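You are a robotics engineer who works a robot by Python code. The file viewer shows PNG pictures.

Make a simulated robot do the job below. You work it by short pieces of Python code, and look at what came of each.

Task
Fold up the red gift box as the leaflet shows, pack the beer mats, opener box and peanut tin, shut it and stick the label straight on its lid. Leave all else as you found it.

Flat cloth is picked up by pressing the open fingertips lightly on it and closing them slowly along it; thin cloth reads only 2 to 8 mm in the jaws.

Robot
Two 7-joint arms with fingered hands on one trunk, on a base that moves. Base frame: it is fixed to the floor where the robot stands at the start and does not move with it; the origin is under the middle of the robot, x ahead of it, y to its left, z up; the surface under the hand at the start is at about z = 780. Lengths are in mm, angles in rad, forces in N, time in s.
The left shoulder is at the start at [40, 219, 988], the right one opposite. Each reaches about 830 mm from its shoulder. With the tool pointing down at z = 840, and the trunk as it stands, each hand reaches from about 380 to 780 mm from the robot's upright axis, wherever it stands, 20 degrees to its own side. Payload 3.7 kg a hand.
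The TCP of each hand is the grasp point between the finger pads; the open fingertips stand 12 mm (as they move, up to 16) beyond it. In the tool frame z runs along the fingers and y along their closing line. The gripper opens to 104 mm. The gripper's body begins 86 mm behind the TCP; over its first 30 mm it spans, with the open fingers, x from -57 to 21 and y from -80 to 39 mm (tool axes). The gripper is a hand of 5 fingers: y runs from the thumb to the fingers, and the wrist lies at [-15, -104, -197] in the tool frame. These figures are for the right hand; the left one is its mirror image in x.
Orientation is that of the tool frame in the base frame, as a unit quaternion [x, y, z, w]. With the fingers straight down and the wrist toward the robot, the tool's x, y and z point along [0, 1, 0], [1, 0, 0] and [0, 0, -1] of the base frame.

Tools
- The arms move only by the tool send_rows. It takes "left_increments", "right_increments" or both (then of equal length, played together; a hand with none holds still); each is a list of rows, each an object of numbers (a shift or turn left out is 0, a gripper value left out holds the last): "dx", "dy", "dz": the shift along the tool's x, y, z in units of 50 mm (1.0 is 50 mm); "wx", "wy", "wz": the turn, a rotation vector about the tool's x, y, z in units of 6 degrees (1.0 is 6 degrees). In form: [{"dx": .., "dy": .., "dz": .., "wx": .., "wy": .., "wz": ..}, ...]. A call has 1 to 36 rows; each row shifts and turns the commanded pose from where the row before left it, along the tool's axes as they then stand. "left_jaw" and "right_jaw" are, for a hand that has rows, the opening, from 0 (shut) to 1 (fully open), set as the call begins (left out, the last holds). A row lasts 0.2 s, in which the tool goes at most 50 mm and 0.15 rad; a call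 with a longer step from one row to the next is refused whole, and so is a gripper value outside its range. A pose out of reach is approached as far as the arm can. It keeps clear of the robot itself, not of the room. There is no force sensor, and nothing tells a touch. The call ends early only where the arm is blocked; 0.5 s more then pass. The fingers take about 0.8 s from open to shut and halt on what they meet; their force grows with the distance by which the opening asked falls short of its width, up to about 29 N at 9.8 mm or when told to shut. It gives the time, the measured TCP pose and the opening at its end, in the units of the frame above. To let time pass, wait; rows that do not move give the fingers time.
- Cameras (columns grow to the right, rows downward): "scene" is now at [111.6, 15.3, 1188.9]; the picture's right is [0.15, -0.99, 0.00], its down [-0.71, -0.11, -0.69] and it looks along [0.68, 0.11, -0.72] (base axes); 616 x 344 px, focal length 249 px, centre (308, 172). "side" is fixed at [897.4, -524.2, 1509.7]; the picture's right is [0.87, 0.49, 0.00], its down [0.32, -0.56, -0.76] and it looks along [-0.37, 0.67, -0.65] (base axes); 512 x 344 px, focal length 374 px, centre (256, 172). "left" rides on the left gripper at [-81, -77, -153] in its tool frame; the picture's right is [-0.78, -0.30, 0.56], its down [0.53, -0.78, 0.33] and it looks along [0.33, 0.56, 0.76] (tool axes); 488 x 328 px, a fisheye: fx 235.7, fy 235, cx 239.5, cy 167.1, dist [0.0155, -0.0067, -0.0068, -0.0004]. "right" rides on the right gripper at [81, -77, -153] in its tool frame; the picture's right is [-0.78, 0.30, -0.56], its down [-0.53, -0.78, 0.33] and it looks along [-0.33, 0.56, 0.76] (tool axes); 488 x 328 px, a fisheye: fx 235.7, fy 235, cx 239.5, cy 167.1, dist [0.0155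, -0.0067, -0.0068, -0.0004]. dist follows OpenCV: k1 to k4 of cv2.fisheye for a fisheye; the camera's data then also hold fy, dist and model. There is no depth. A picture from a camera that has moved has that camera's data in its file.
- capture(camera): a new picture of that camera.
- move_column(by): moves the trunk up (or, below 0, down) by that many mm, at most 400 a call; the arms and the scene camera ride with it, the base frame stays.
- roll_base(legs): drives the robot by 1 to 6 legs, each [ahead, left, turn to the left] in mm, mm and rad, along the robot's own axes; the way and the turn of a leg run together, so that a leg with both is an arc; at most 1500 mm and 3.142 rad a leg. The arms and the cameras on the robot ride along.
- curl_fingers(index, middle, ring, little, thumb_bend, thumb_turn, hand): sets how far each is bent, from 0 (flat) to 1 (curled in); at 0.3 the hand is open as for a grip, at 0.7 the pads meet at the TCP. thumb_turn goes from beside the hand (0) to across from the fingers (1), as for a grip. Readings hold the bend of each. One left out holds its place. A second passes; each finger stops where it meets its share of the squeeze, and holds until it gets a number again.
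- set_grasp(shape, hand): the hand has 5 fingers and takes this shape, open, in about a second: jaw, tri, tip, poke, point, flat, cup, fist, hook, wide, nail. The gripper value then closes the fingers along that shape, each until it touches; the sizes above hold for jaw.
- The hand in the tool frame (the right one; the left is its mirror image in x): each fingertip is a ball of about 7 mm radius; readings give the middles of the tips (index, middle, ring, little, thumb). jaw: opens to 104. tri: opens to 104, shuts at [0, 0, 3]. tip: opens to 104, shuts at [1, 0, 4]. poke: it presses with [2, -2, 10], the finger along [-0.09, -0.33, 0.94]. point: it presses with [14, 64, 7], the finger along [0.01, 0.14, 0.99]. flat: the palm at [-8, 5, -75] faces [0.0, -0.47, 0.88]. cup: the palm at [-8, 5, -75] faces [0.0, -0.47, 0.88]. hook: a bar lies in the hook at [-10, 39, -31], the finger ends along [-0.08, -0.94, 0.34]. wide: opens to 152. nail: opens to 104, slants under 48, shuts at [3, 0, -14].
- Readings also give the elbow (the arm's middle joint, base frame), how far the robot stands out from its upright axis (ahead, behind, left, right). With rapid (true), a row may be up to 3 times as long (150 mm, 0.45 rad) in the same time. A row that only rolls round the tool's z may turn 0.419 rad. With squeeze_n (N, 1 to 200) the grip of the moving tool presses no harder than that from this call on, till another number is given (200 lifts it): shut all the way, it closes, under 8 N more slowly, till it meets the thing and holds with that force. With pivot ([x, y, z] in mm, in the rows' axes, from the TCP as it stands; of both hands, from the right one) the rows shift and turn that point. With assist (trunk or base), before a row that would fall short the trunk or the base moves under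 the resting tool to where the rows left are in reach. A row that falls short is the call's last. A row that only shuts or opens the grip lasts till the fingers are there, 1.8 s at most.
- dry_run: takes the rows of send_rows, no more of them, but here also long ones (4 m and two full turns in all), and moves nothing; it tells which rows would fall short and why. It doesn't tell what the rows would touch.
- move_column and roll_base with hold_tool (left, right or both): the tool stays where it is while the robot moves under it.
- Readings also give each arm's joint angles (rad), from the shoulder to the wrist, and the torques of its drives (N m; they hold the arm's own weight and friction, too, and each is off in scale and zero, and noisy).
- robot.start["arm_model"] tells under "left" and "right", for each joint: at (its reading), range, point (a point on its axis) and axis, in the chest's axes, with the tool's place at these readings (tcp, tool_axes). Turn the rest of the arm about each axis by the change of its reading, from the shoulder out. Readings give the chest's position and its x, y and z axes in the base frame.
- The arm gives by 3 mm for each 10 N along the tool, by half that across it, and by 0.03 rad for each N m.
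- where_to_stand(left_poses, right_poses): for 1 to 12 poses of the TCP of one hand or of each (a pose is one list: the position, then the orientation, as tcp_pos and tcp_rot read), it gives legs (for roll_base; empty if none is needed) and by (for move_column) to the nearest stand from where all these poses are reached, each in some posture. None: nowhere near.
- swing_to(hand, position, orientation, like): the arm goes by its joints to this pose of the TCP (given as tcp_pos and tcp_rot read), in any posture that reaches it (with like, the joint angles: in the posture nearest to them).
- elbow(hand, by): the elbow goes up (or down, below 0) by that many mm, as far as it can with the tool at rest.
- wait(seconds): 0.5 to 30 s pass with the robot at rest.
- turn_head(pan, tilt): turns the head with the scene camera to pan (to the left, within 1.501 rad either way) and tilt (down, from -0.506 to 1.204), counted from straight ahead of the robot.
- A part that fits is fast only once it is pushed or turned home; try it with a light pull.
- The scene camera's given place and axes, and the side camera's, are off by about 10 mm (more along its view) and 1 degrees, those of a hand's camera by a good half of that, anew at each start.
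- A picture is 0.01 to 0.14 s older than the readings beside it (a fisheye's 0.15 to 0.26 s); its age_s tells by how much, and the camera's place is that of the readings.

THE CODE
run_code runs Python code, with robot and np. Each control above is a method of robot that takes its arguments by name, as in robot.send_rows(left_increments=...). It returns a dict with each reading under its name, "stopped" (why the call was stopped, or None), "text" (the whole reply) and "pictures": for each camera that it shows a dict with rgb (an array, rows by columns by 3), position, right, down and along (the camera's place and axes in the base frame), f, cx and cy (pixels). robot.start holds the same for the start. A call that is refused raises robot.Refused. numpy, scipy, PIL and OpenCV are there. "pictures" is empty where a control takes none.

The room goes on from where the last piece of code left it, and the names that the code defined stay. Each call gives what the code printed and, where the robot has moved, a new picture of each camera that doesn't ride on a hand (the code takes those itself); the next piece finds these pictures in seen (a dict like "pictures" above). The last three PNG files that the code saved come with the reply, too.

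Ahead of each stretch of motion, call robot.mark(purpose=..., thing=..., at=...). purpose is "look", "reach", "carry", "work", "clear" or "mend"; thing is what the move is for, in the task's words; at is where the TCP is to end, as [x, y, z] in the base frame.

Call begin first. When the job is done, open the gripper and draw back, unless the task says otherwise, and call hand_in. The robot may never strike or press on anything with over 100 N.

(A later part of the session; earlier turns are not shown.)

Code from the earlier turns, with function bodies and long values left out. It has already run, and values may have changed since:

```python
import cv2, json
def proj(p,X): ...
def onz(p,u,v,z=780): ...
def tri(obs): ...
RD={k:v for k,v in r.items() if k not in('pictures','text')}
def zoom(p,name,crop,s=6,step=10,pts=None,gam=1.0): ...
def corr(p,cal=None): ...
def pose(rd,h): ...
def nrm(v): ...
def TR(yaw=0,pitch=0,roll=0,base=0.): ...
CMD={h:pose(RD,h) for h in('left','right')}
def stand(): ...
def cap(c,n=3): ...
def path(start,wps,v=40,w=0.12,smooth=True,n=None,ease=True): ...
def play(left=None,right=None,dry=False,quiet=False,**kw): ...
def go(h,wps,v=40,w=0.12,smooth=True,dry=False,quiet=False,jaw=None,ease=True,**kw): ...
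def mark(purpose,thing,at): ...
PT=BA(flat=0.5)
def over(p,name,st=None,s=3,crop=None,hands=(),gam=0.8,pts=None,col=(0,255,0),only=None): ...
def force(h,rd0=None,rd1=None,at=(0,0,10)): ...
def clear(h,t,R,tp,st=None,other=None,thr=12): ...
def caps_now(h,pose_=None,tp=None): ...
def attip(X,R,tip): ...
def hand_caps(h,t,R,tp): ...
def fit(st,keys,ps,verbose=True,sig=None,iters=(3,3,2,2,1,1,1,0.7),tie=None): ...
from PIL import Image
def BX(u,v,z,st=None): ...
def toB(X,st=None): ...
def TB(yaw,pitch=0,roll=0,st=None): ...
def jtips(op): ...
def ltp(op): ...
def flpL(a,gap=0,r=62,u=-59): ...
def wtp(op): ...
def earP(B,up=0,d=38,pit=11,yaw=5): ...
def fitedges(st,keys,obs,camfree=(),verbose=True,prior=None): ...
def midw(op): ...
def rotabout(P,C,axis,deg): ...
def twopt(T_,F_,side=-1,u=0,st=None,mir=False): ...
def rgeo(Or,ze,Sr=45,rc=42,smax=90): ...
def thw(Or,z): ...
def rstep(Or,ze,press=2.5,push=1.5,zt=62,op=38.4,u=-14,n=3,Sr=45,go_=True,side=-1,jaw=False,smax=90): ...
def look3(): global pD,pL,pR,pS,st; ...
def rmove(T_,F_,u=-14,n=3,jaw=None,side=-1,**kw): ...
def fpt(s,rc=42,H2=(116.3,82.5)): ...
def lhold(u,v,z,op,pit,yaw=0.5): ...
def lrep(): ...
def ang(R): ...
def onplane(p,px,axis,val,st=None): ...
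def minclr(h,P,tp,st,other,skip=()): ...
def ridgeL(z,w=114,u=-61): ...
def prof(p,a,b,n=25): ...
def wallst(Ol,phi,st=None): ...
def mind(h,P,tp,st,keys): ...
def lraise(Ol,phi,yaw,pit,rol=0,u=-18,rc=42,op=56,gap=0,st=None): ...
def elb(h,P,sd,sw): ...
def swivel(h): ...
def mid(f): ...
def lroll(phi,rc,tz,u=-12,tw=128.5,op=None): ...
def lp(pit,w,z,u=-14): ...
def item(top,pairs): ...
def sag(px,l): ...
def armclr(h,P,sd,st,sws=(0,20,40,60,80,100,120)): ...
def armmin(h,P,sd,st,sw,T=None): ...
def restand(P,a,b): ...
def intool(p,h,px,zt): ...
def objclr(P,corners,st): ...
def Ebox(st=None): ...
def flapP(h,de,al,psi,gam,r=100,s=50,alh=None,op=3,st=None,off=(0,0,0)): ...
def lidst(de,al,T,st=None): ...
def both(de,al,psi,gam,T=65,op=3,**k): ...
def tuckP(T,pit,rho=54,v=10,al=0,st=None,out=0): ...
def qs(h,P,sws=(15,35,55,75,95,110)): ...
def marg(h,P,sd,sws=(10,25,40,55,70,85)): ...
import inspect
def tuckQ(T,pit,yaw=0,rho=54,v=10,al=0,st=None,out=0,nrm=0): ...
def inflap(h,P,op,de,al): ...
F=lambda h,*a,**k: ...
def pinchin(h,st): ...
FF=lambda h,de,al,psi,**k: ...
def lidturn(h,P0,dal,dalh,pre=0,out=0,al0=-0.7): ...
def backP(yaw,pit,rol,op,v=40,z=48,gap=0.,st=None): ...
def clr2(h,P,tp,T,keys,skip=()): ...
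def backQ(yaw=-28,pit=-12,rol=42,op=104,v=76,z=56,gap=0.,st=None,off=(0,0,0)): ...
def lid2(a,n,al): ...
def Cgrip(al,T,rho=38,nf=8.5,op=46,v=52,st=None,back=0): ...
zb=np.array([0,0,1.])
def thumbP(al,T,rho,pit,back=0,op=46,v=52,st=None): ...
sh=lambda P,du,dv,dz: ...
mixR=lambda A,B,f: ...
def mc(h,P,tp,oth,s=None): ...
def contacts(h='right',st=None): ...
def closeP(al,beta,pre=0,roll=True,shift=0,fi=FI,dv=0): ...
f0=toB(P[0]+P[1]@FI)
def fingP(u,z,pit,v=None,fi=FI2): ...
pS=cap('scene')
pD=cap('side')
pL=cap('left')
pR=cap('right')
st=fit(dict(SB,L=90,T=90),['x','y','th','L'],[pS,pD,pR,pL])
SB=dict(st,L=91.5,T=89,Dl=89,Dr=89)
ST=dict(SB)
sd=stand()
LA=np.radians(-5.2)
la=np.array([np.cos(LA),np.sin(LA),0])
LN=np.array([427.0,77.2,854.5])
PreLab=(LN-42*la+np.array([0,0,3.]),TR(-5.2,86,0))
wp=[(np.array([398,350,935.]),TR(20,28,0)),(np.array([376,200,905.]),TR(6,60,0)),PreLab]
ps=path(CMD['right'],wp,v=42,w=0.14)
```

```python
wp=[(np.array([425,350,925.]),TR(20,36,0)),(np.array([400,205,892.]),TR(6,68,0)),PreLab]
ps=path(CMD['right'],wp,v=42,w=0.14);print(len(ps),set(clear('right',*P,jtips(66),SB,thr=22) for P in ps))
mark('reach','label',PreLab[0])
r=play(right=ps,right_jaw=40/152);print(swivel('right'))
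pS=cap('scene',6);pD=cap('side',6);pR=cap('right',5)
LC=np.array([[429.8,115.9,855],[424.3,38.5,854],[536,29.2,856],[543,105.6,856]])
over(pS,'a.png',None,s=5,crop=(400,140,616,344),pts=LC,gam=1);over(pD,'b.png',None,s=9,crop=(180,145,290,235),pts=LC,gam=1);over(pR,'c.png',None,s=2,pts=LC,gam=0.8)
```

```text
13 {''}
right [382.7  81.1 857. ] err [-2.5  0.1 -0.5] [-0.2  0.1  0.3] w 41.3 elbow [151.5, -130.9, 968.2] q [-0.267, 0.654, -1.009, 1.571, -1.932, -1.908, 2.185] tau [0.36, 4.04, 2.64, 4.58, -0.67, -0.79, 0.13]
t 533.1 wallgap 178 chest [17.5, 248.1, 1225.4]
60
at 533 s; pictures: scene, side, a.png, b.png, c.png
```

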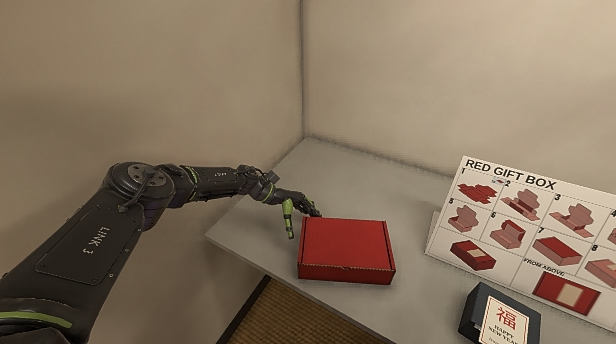

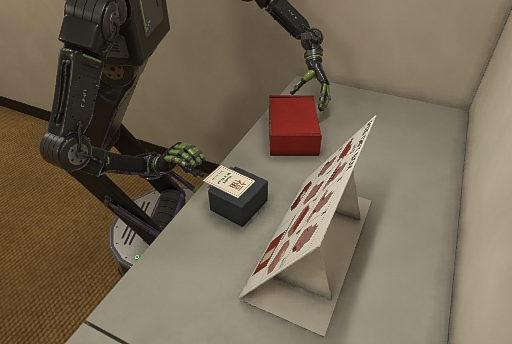

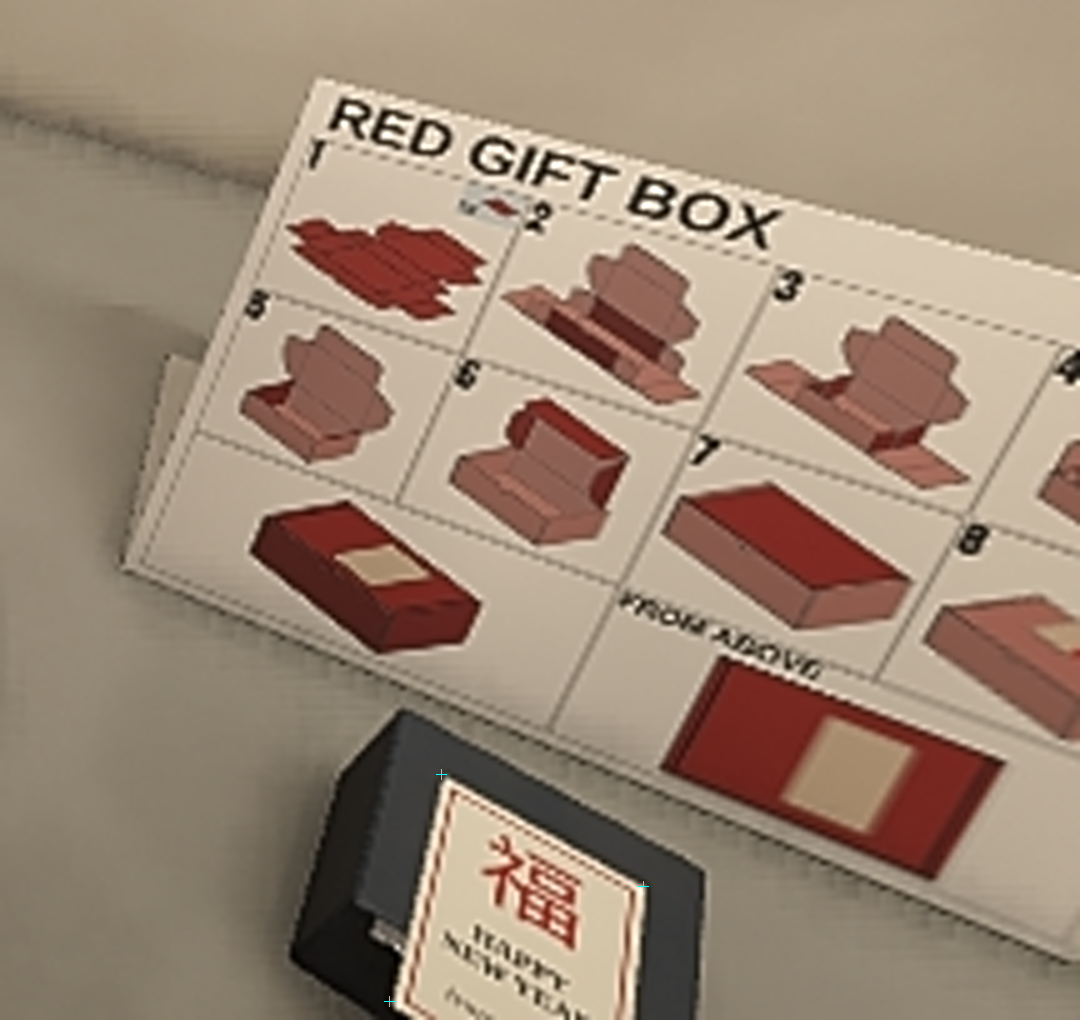

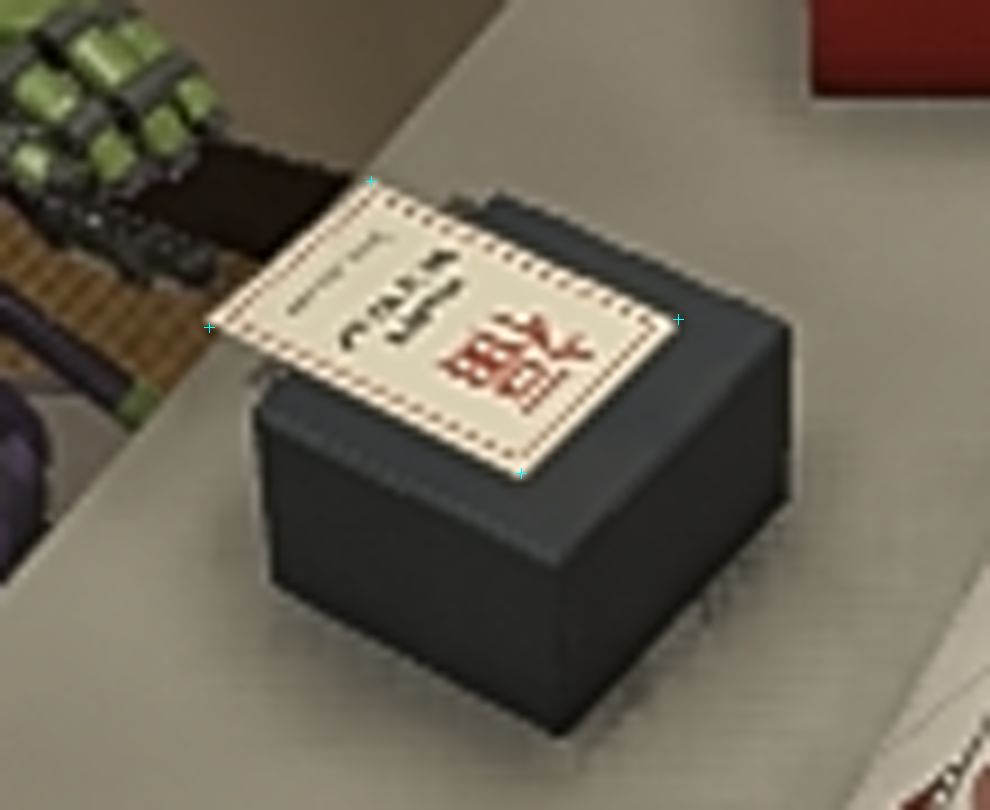

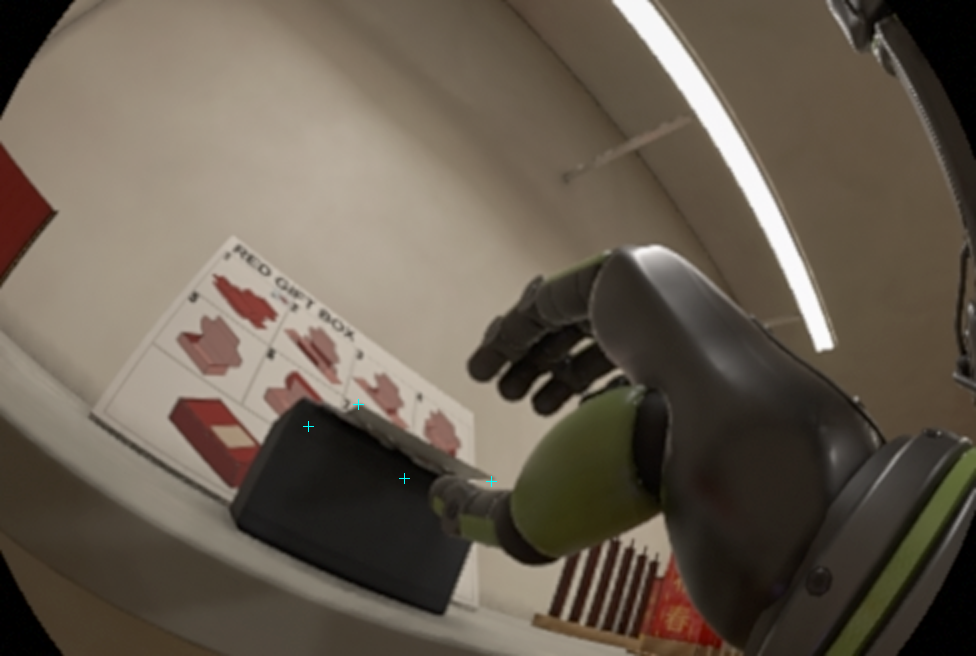

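```python
pS=cap('scene',12);c=corr(pS)
o=PT['fBL'];a=nrm(PT['fBR']-o);b=PT['fTL']-o;b=nrm(b-a*(a@b))
s=5;gx,gy=np.meshgrid(np.arange(200,420,1/s),np.arange(125,-5,-1/s));X=o+gx[...,None]*a+gy[...,None]*b
uv=proj(c,X.reshape(-1,3)).reshape(gx.shape+(2,)).astype(np.float32);im=cv2.remap(pS['rgb'],uv[...,0],uv[...,1],cv2.INTER_CUBIC);Image.fromarray(im).save('a.png')
# subpixel edges in the picture itself
G=im[...,1].astype(float)
def cross(pr,lev):
    i=np.where((pr[:-1]-lev)*(pr[1:]-lev)<0)[0];return (i+(lev-pr[i])/(pr[i+1]-pr[i])).round(1)
print(im.shape)
for r0 in(300,380,460):
    pr=G[r0-15:r0+15].mean(0);print('row',r0,cross(pr,85))
for c0 in(380,600,660):
    pr=G[:,c0-15:c0+15].mean(1);print('col',c0,cross(pr,85))
zoom(pR,'b.png',(130,180,270,280),8,10,gam=0.6)
```

```text
(650, 1100, 3)
row 300 [283.2 511.9 677.5 818.9 975.2]
row 380 [ 283.3  512.6  677.6  819.6 1006.4]
row 460 [ 283.4  513.3  677.7  819.7 1037.6]
col 380 [  1.1  17.7  67.6  71.7  96.9 229.1 573.4 625.7 637.1]
col 600 [228.8 274.7 524.2 572.5 627.4 635.8]
col 660 [ 31.7  40.9 228.7 275.2 523.9 572.6 626.6 635.3]
at 533 s; pictures: a.png, b.png
```

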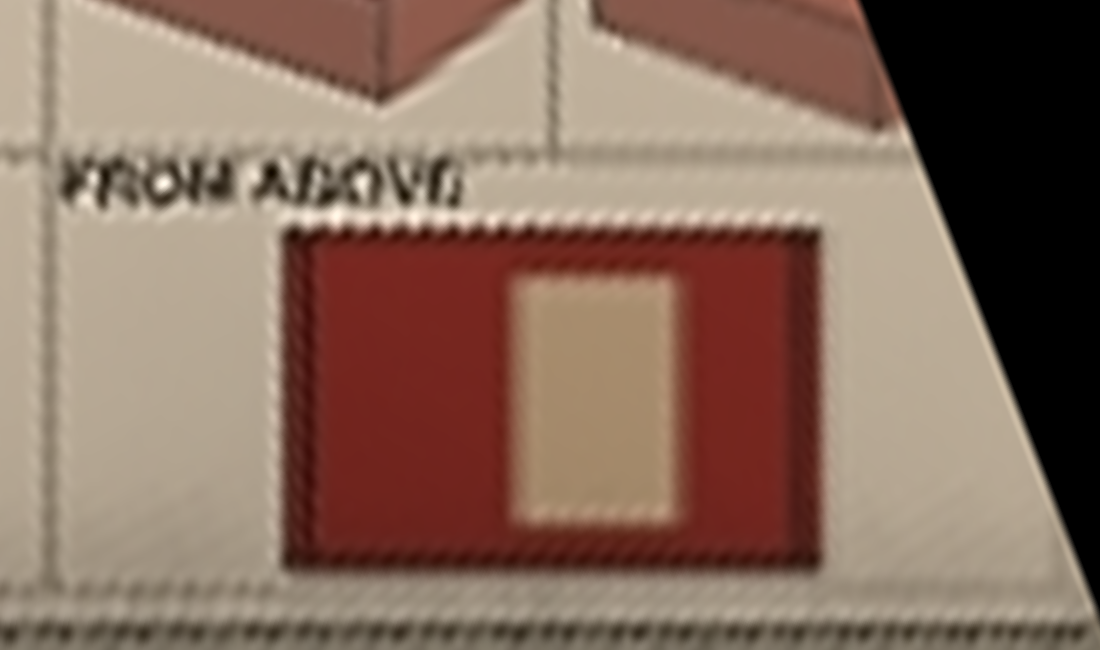

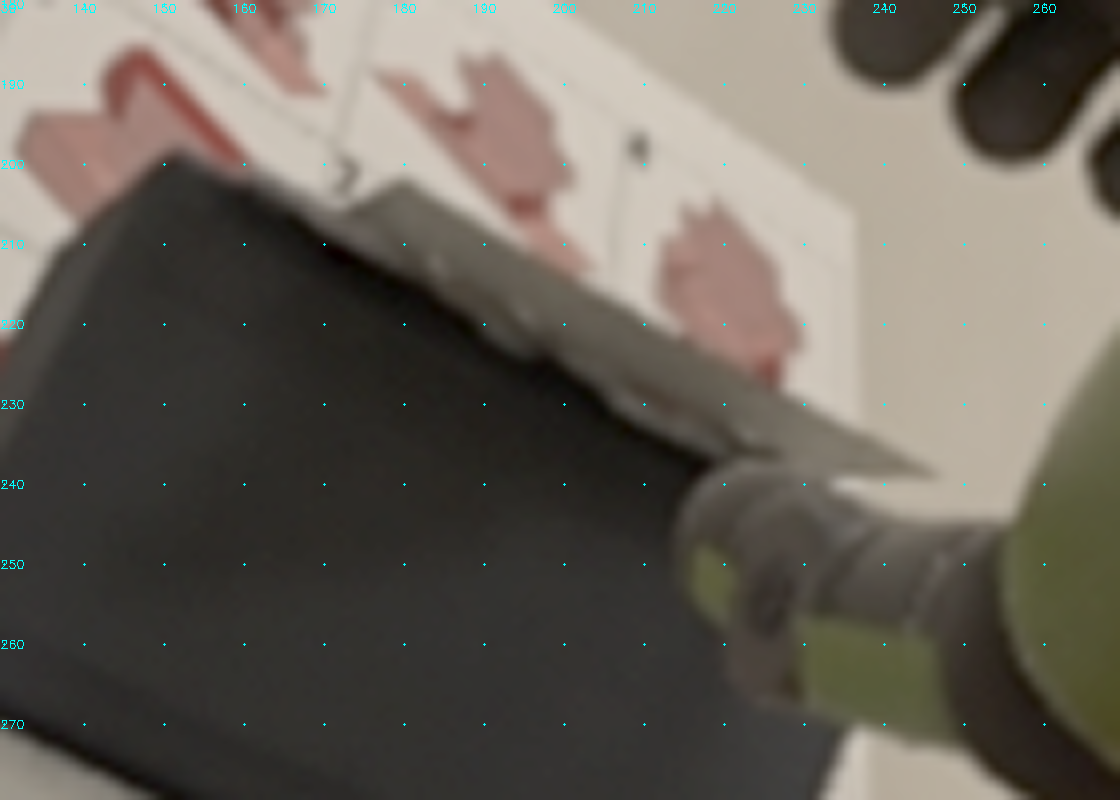

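```python
pD=cap('side',12);pL=cap('left',10);ims=[]
for p in(pD,pL):
    c=corr(p);uv=proj(c,X.reshape(-1,3)).reshape(gx.shape+(2,)).astype(np.float32);im=cv2.remap(p['rgb'],uv[...,0],uv[...,1],cv2.INTER_CUBIC);ims.append(im)
    G=im[...,1].astype(float)
    for r0 in(360,420):
        pr=G[r0-15:r0+15].mean(0);lo=pr[380:440].mean();hi=pr[560:640].mean();print(p['cam'],r0,round(lo),round(hi),cross(pr,(lo+hi)/2))
Image.fromarray(np.vstack([i[150:] for i in ims])).save('a.png')
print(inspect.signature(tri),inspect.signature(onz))
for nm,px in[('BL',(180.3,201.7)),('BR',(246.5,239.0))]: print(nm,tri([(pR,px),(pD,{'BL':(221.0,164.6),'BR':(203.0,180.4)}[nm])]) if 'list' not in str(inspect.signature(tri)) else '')
```

```text
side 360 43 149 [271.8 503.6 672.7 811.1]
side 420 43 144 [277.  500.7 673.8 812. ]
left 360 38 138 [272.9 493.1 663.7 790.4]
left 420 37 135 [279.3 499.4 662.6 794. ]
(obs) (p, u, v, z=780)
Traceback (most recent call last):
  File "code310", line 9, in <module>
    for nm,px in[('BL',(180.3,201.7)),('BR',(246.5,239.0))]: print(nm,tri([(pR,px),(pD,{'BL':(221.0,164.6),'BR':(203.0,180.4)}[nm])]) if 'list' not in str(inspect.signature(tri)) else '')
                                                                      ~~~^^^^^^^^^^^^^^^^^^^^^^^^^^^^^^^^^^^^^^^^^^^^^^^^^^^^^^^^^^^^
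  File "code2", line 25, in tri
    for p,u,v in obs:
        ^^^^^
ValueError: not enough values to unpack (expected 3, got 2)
at 533 s; pictures: a.png
```

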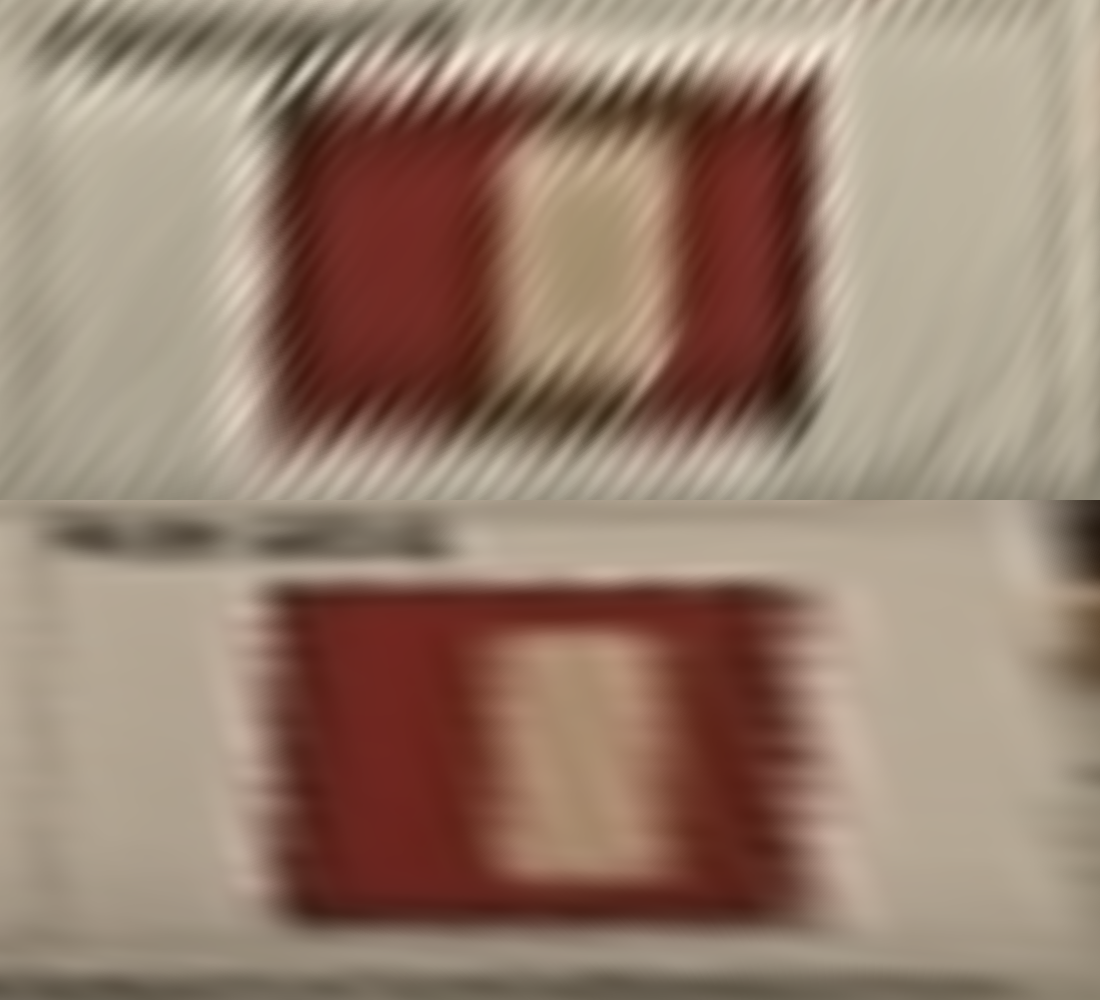

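```python
print(tri([(pR,180.3,201.7),(pD,221.0,164.6)]),tri([(pR,246.5,239.0),(pD,203.0,180.4)]))
print('lip left',tri([(pR,161.3,201.5),(pS,474.0,327.0)]))
print('lip L side',onz(pD,230.0,167.2,853),'lip R side',onz(pD,207.6,186.8,853),'body corners',onz(pD,234.7,166.2,853),onz(pD,208.3,190.0,853))
print('label/lip junction',onz(pR,171.5,206.3,854.5))
zoom(pD,'a.png',(195,155,275,215),14,5,gam=0.8);zoom(pS,'b.png',(450,275,550,344),11,5,gam=0.7)
```

```text
(array([419.2836857 , 122.39184867, 852.40293108]), [np.float64(7.0), np.float64(7.0)]) (array([404.96410346,  54.82411187, 845.62686168]), [np.float64(4.0), np.float64(4.0)])
lip left (array([476.8402158 , 121.89805924, 853.12177311]), [np.float64(3.2), np.float64(3.2)])
lip L side [444.07896807 134.35869143 853.        ] lip R side [436.35610957  38.21878338 853.        ] body corners [453.07926688 144.42209812 853.        ] [444.94337175  29.09113421 853.        ]
label/lip junction [473.88251324 106.8570323  854.5       ]
at 533 s; pictures: a.png, b.png
```

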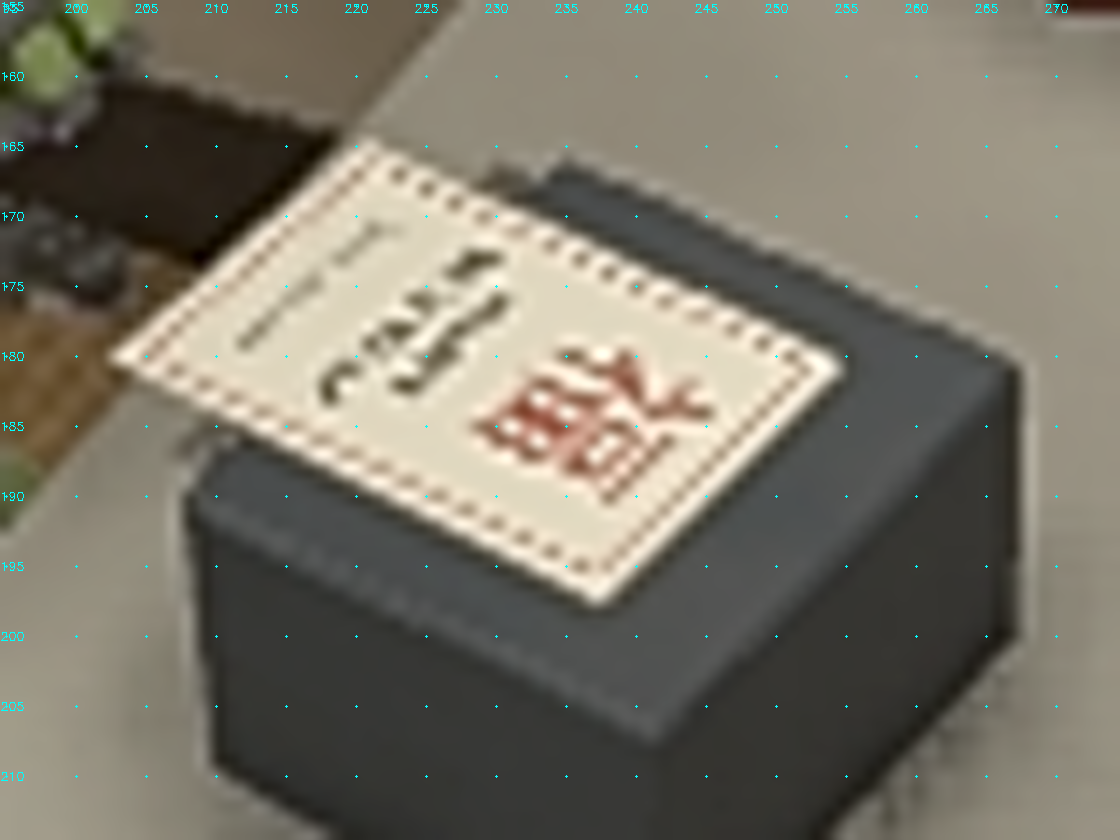

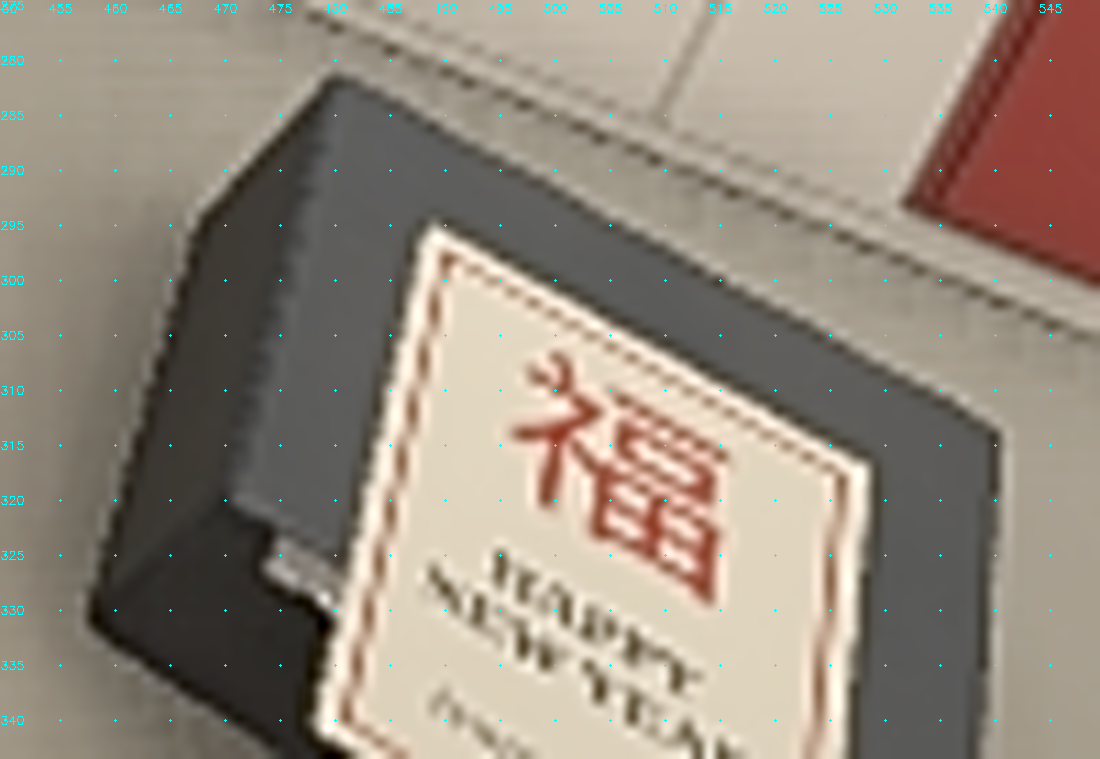

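```python
cS,cD,cR=corr(pS),corr(pD),corr(pR)
f=lambda t:(t[0].round(1),np.round(t[1],1))
print('BL',f(tri([(cR,180.3,201.7),(cD,220.8,164.5),(cS,478.3,341.0)])));print('BR',f(tri([(cR,246.5,239.0),(cD,202.3,180.0)])))
print('TL',f(tri([(cS,488.2,295.0),(cD,254.9,180.8)])),'TR',f(tri([(cS,528.8,316.5),(cD,237.4,197.7)])))
print('lip left front',f(tri([(cR,161.3,201.5),(cS,473.4,326.3),(cD,229.6,166.0)])),'body corner',f(tri([(cR,151.5,198.5),(cS,470.5,320.0),(cD,234.7,166.0)])))
print('lip right',onz(cD,207.2,186.8,852).round(1),'body right',onz(cD,207.8,190.0,853).round(1))
```

```text
BL (array([429.1, 115.1, 855.6]), array([0.2, 1. , 1. ]))
BR (array([421.6,  40. , 854.9]), array([0., 0.]))
TL (array([543.2, 104.5, 854.5]), array([0.2, 0.2])) TR (array([537.1,  27.9, 856.2]), array([0.6, 0.6]))
lip left front (array([453.3, 124.8, 853.1]), array([0.6, 0.7, 0.8])) body corner (array([464.4, 132. , 852.7]), array([0.6, 0.6, 0.1]))
lip right [445.8  27.1 852. ] body right [454.6  17.2 853. ]
at 533 s; pictures: none, as the robot has not moved
```

```python
LA=np.radians(-5.6);la=np.array([np.cos(LA),np.sin(LA),0]);lb=np.array([-np.sin(LA),np.cos(LA),0]);LN=np.array([425.4,77.5,855.3])
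GL=attip(LN+14.0*la+1.0*lb,TR(-5.6,89,0),[0,-0.5,3.5])
mark('reach','label',GL[0])
r=go('right',[GL],v=20,w=0.1)
t,R=pose(RD,'right');print('pinch rel',((t+R@np.array([0,-0.5,3.5])-LN)@np.stack([la,lb,zb],1)).round(1))
pR=cap('right',3);zoom(pR,'a.png',(110,120,330,300),5,0,gam=0.6)
```

```text
right [435.4  78.4 856.8] err [-0.6  0.9  0.9] [-0.3  0.2 -0.2] w 41.3 elbow [145.5, -109.6, 958.9] q [-0.274, 0.569, -0.768, 1.468, -2.005, -1.749, 2.299] tau [0.69, 3.85, 2.81, 4.8, -0.76, -0.82, 0.1]
t 535.1 wallgap 176 chest [17.6, 248.3, 1225.6]
pinch rel [13.4  1.9  0.9]
at 535 s; pictures: scene, side, a.png
```

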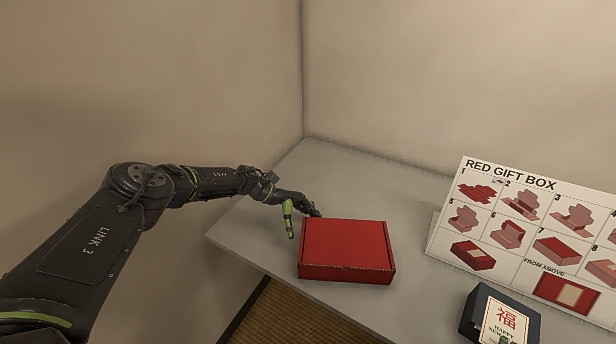

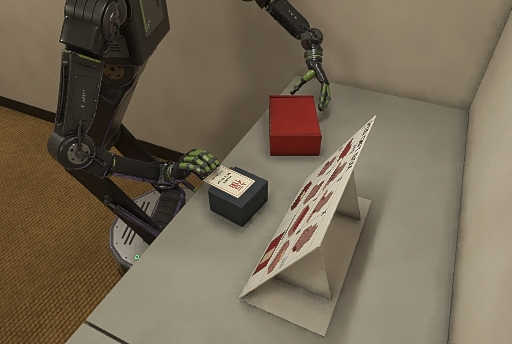

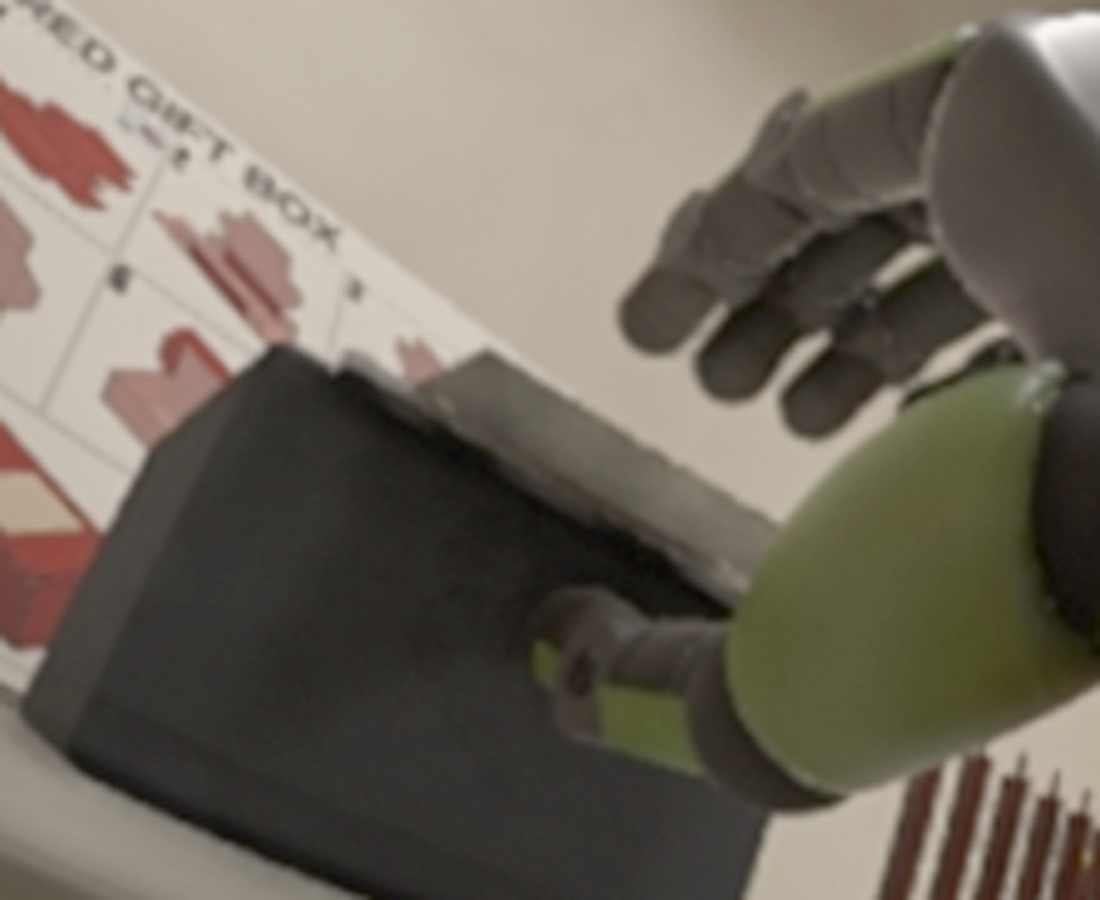

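```python
pD0=cap('side',3)
r=play(right=[CMD['right']],right_jaw=0.0,squeeze_n=12)
print(RD['right_fingertips'],force('right'))
P1=(GL[0]-22*la+7*zb,GL[1]);mark('carry','label',P1[0])
r=go('right',[P1],v=7,w=0.1)
print(RD['right_fingertips'],force('right'))
pD=cap('side',4);pR=cap('right',3);pS=cap('scene',3)
Image.fromarray(np.hstack([zoom(p,None,(170,135,280,235),5,0) for p in(pD0,pD)])).save('a.png');zoom(pR,'b.png',(110,120,330,300),5,0,gam=0.6)
```

```text
right [435.2  78.6 856.9] err [-0.8  1.1  1. ] [-0.3  0.1 -0.4] w 0.1 elbow [141.6, -111.6, 957.9] q [-0.274, 0.569, -0.768, 1.468, -2.007, -1.749, 2.297] tau [0.83, 4.77, 2.83, 4.17, -0.51, -0.58, 0.17]
t 537.4 wallgap 176 chest [17.6, 248.3, 1225.6]
[[6.2, 4.7, 3.3], [-10.9, 4.2, 4.1], [-27.2, 4.3, 1.6], [-42.8, 3.1, -12.0], [0.1, -7.2, 3.0]] [-1.   0.8  0.4]
right [412.7  80.8 862.8] err [-1.4  1.2 -0.1] [-0.2  0.1 -0.3] w 0.1 elbow [129.6, -114.9, 962.5] q [-0.321, 0.572, -0.782, 1.52, -2.035, -1.775, 2.26] tau [0.42, 3.97, 2.69, 4.05, -0.71, -0.81, 0.2]
t 538.8 wallgap 176 chest [17.4, 248.3, 1225.6]
[[6.2, 4.7, 3.3], [-11.0, 2.7, 3.4], [-26.4, 3.6, -0.1], [-41.8, 2.3, -11.6], [0.6, -6.7, 1.8]] [-0.2  1.  -0.4]
at 539 s; pictures: scene, side, a.png, b.png
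```

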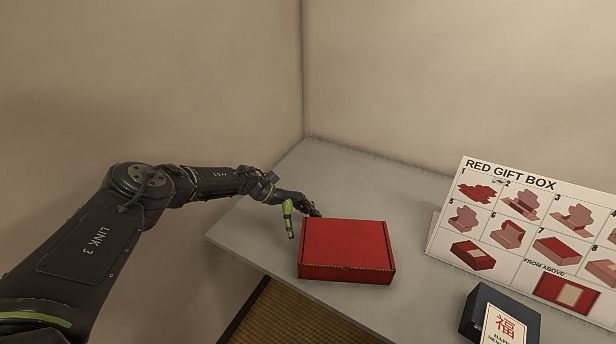

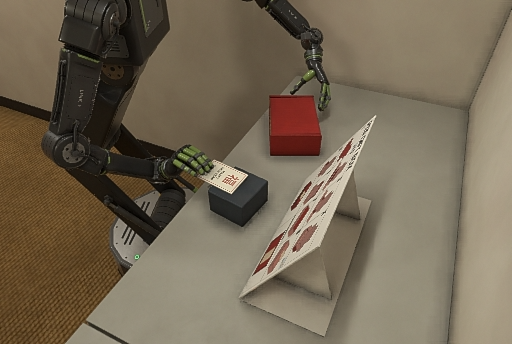

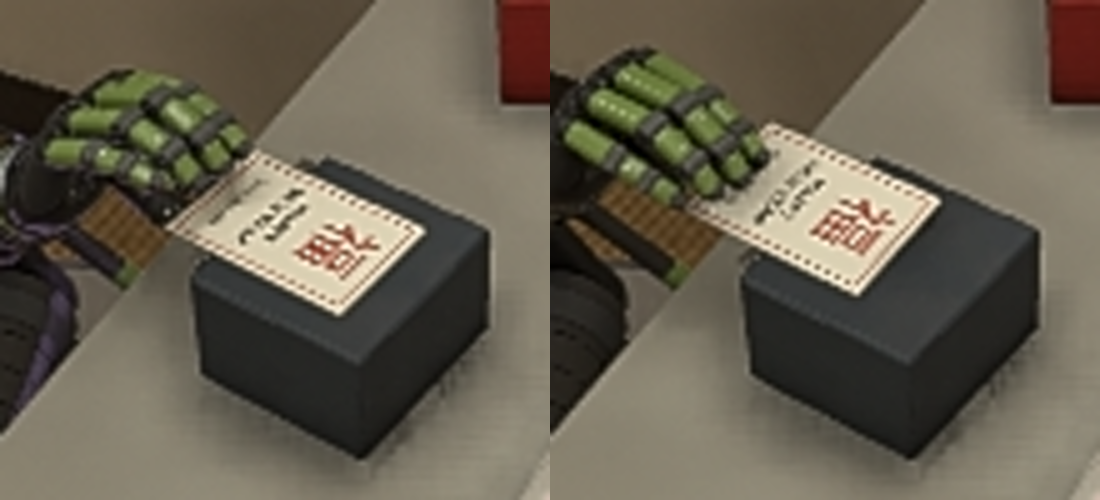

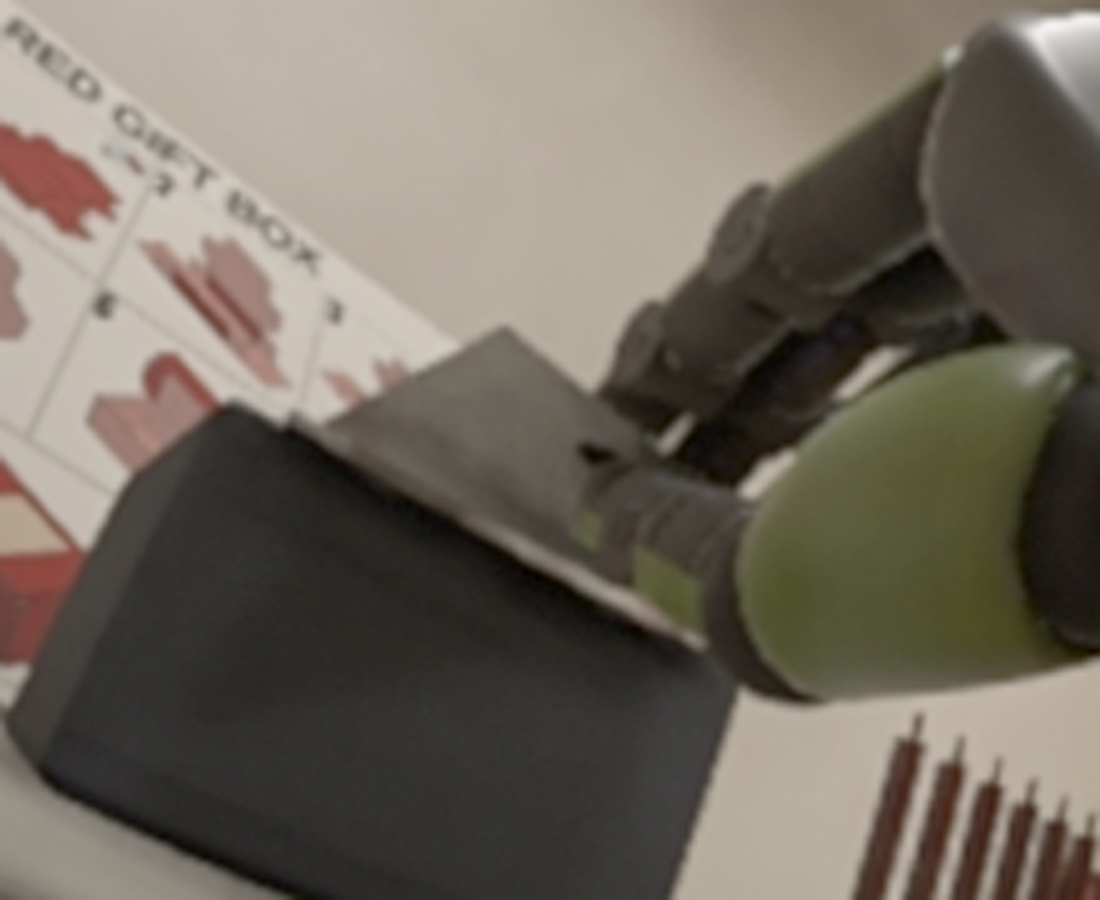

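```python
VL=-20.5;sd=stand()
def labP(tau,delta=5,up=0,du=0,dv=0,yaw=0):
    t=np.radians(tau);return attip(BX(57.5-101.6*np.cos(t)+du,VL+2+dv,78+101.6*np.sin(t)+up),TB(yaw,90-tau+delta,0),[0,-1.5,3])
def pinP(u,v,z,yaw=-50,pit=18,op=8): return attip(BX(u,v,z),TB(yaw,pit,0),ltp(op)[4])
Pp=labP(23);print(clear('right',*Pp,jtips(0),SB,thr=25))
for yaw,pit in[(-40,15),(-50,18),(-60,18),(-65,12)]:
    Q=pinP(49,VL,90,yaw,pit);print(yaw,pit,[toB(Q[0]+Q[1]@q).round().tolist() for q in ltp(8)],clear('left',*Q,ltp(8),SB,caps_now('right',Pp,jtips(0)),thr=50),'|',marg('left',Q,sd,sws=(40,70,100,130))[:20])
HovR=labP(21,up=26);WaitL=pinP(45,62,128,-52,16)
wR=[(CMD['right'][0]+np.array([-4,8,45.]),CMD['right'][1]),(np.array([430,240,935.]),TR(12,82,0)),HovR]
wL=[sh(CMD['left'],8,10,45),WaitL]
n=12;cR=path(CMD['right'],wR,v=38,w=0.12,n=n);cL=path(CMD['left'],[(wL[0][0],mixR(wL[0][1],WaitL[1],0.15)),WaitL],n=n)
for i,(a_,b_) in enumerate(zip(cL,cR)):
    print(i,toB(a_[0]).round(),mc('left',a_,ltp(104),caps_now('right',b_,jtips(0))),mc('left',a_,ltp(8),[]),marg('left',a_,sd,sws=(40,70,100,130))[:20],'|',b_[0].round(),clear('right',*b_,jtips(0),SB,thr=30),marg('right',b_,sd)[:30])
r=play(left=cL,right=cR,dry=True)
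```

```text
pt/F:13 pt/T:17 pt/L:17 ft/F:20 ft/T:24 ft/L:24
-40 15 [[62.0, -40.0, 95.0], [73.0, -27.0, 95.0], [84.0, -14.0, 99.0], [92.0, -2.0, 112.0], [49.0, -20.0, 90.0]] ft/L:5 f1/L:10 f1/B:10 f0/L:10 f0/B:15 f2/L:15 f2/B:15 | 0.62 0.78 0.70 0.21
-50 18 [[59.0, -41.0, 96.0], [72.0, -30.0, 96.0], [84.0, -20.0, 100.0], [94.0, -9.0, 113.0], [49.0, -20.0, 90.0]] ft/L:5 f1/L:11 f0/L:12 f1/B:12 f2/L:17 f2/B:17 f0/B:18 | 0.65 0.81 0.71 0.20
-60 18 [[55.0, -43.0, 96.0], [70.0, -34.0, 96.0], [83.0, -26.0, 100.0], [95.0, -16.0, 113.0], [49.0, -20.0, 90.0]] ft/L:5 f1/L:11 f0/L:12 f1/B:12 f2/L:16 f2/B:16 f0/B:21 | 0.65 0.81 0.73  -- 
-65 12 [[53.0, -44.0, 94.0], [69.0, -36.0, 94.0], [83.0, -30.0, 98.0], [96.0, -23.0, 110.0], [49.0, -20.0, 90.0]] ft/L:5 f1/L:9 f0/L:9 f1/B:11 f2/L:14 f2/B:14 f0/B:21 | 0.60 0.75 0.74  -- 
0 [ 54. 115.  78.] 11(f0, B) -10(ft, Sl) 0.74 0.85 0.37  --  | [412.  81. 880.] ft/disp:8 f0/disp:23 f1/disp:23 f2/disp:25 0.24 0.45 0.44 0.28 0.10  --  
1 [ 58. 121. 104.] 25(f1, L) 6(f2, Ol) 0.72 0.96 0.42  --  | [410.  91. 911.]  0.30 0.50 0.47 0.29 0.10  --  
2 [ 60. 121. 114.] 33(f1, L) 15(f2, Ol) 0.74 0.99 0.47  --  | [413. 122. 923.]  0.36 0.56 0.51 0.32 0.12  --  
3 [ 62. 119. 119.] 39(f1, L) 21(f2, Ol) 0.77 1.01 0.53  --  | [418. 157. 929.]  0.44 0.64 0.51 0.31 0.10  --  
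4 [ 63. 117. 123.] 44(ft, Sl) 27(f2, Ol) 0.79 1.03 0.61  --  | [423. 191. 933.]  0.52 0.64 0.51 0.31 0.10  --  
5 [ 64. 113. 126.] 43(ft, Sl) 32(f2, Ol) 0.82 1.05 0.69  --  | [428. 226. 935.]  0.57 0.65 0.54 0.34 0.12  --  
6 [ 64. 107. 129.] 40(ft, Sl) 37(ft, Sl) 0.84 1.06 0.79  --  | [433. 260. 935.]  0.61 0.66 0.59 0.38 0.17  --  
7 [ 63. 100. 131.] 37(ft, Sl) 39(ft, Il) 0.84 1.06 0.78  --  | [440. 294. 935.]  0.66 0.68 0.65 0.44 0.22 0.01 
8 [ 61.  90. 133.] 33(ft, Sl) 42(ft, L) 0.84 1.05 0.77  --  | [447. 329. 934.]  0.65 0.72 0.72 0.51 0.29 0.09 
9 [ 58.  78. 134.] 30(ft, Sl) 42(ft, L) 0.83 1.00 0.76 0.16 | [454. 363. 931.]  0.61 0.74 0.76 0.58 0.37 0.17 
10 [ 54.  62. 134.] 30(ft, Sl) 42(ft, L) 0.81 0.94 0.75 0.16 | [462. 396. 927.]  0.56 0.69 0.79 0.65 0.45 0.26 
11 [ 52.  54. 134.] 31(ft, L) 42(ft, L) 0.81 0.92 0.74 0.16 | [467. 413. 924.]  0.54 0.66 0.76 0.69 0.49 0.31 
every row is in reach
left fingertips at the last pose, as now bent (base frame): [[564.0, 491.0, 929.0], [571.0, 506.0, 928.0], [577.0, 522.0, 932.0], [575.0, 539.0, 949.0], [462.0, 542.0, 898.0]]
right fingertips at the last pose, as now bent (base frame): [[468.0, 422.0, 928.0], [476.0, 407.0, 926.0], [480.0, 391.0, 927.0], [477.0, 373.0, 929.0], [466.0, 416.0, 917.0]]
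at 539 s; pictures: scene, side
```

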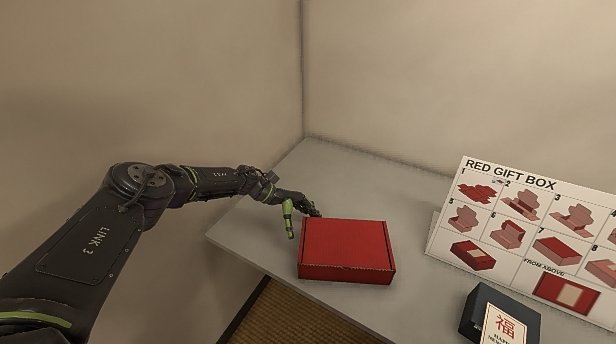

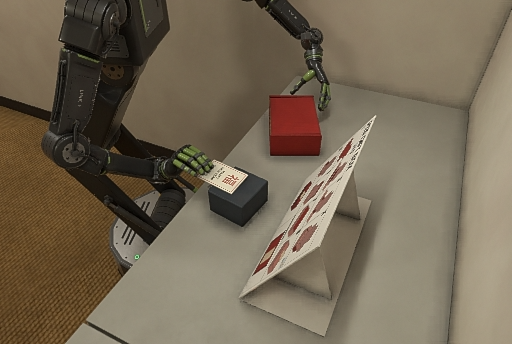

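```python
mark('carry','label',HovR[0])
r=play(left=cL[:3],right=cR[:3],quiet=True)
r=play(left=cL[3:],right=cR[3:],left_jaw=8/104)
print(RD['right_fingertips'],RD['left_fingertips'],swivel('left'),swivel('right'))
pS=cap('scene',8);pD=cap('side',8);pL=cap('left',5);pR=cap('right',5)
zoom(pS,'a.png',(280,170,420,300),8,10);zoom(pD,'b.png',(250,60,340,165),10,5)
Image.fromarray(np.vstack([zoom(pL,None,(100,100,488,328),2,0,gam=0.8),zoom(pR,None,(0,100,388,328),2,0,gam=0.8)])).save('c.png')
```

```text
left [513.6 520.5 915.1] err [ 0.5  0.7 -0.2] [-0.   0.1  0.2] w 7.0 elbow [179.0, 697.7, 1270.4] q [1.777, 0.466, -2.407, 1.597, -0.358, -0.145, 2.253] tau [14.91, -0.6, 5.04, -1.68, -0.16, -0.51, -0.02]
right [466.3 415.2 922.8] err [-0.4  2.1 -1.5] [-0.1 -0.3 -0.1] w 0.1 elbow [213.4, 14.7, 923.0] q [0.133, 0.276, -0.977, 1.641, -1.834, -0.958, 1.96] tau [6.72, -2.24, 3.33, 6.6, -0.83, -0.57, 0.15]
t 543.4 wallgap 164 chest [16.8, 249.0, 1225.8]
[[6.2, 4.7, 3.3], [-11.9, 1.9, 3.3], [-27.0, 2.1, -0.6], [-41.8, 2.3, -11.6], [0.6, -6.3, 2.1]] [[-6.0, 11.5, 3.9], [11.3, 10.0, 3.5], [28.6, 12.6, 0.9], [43.3, 14.1, -12.1], [0.1, -12.0, 2.8]] 129 27
at 543 s; pictures: scene, side, a.png, b.png, c.png
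```

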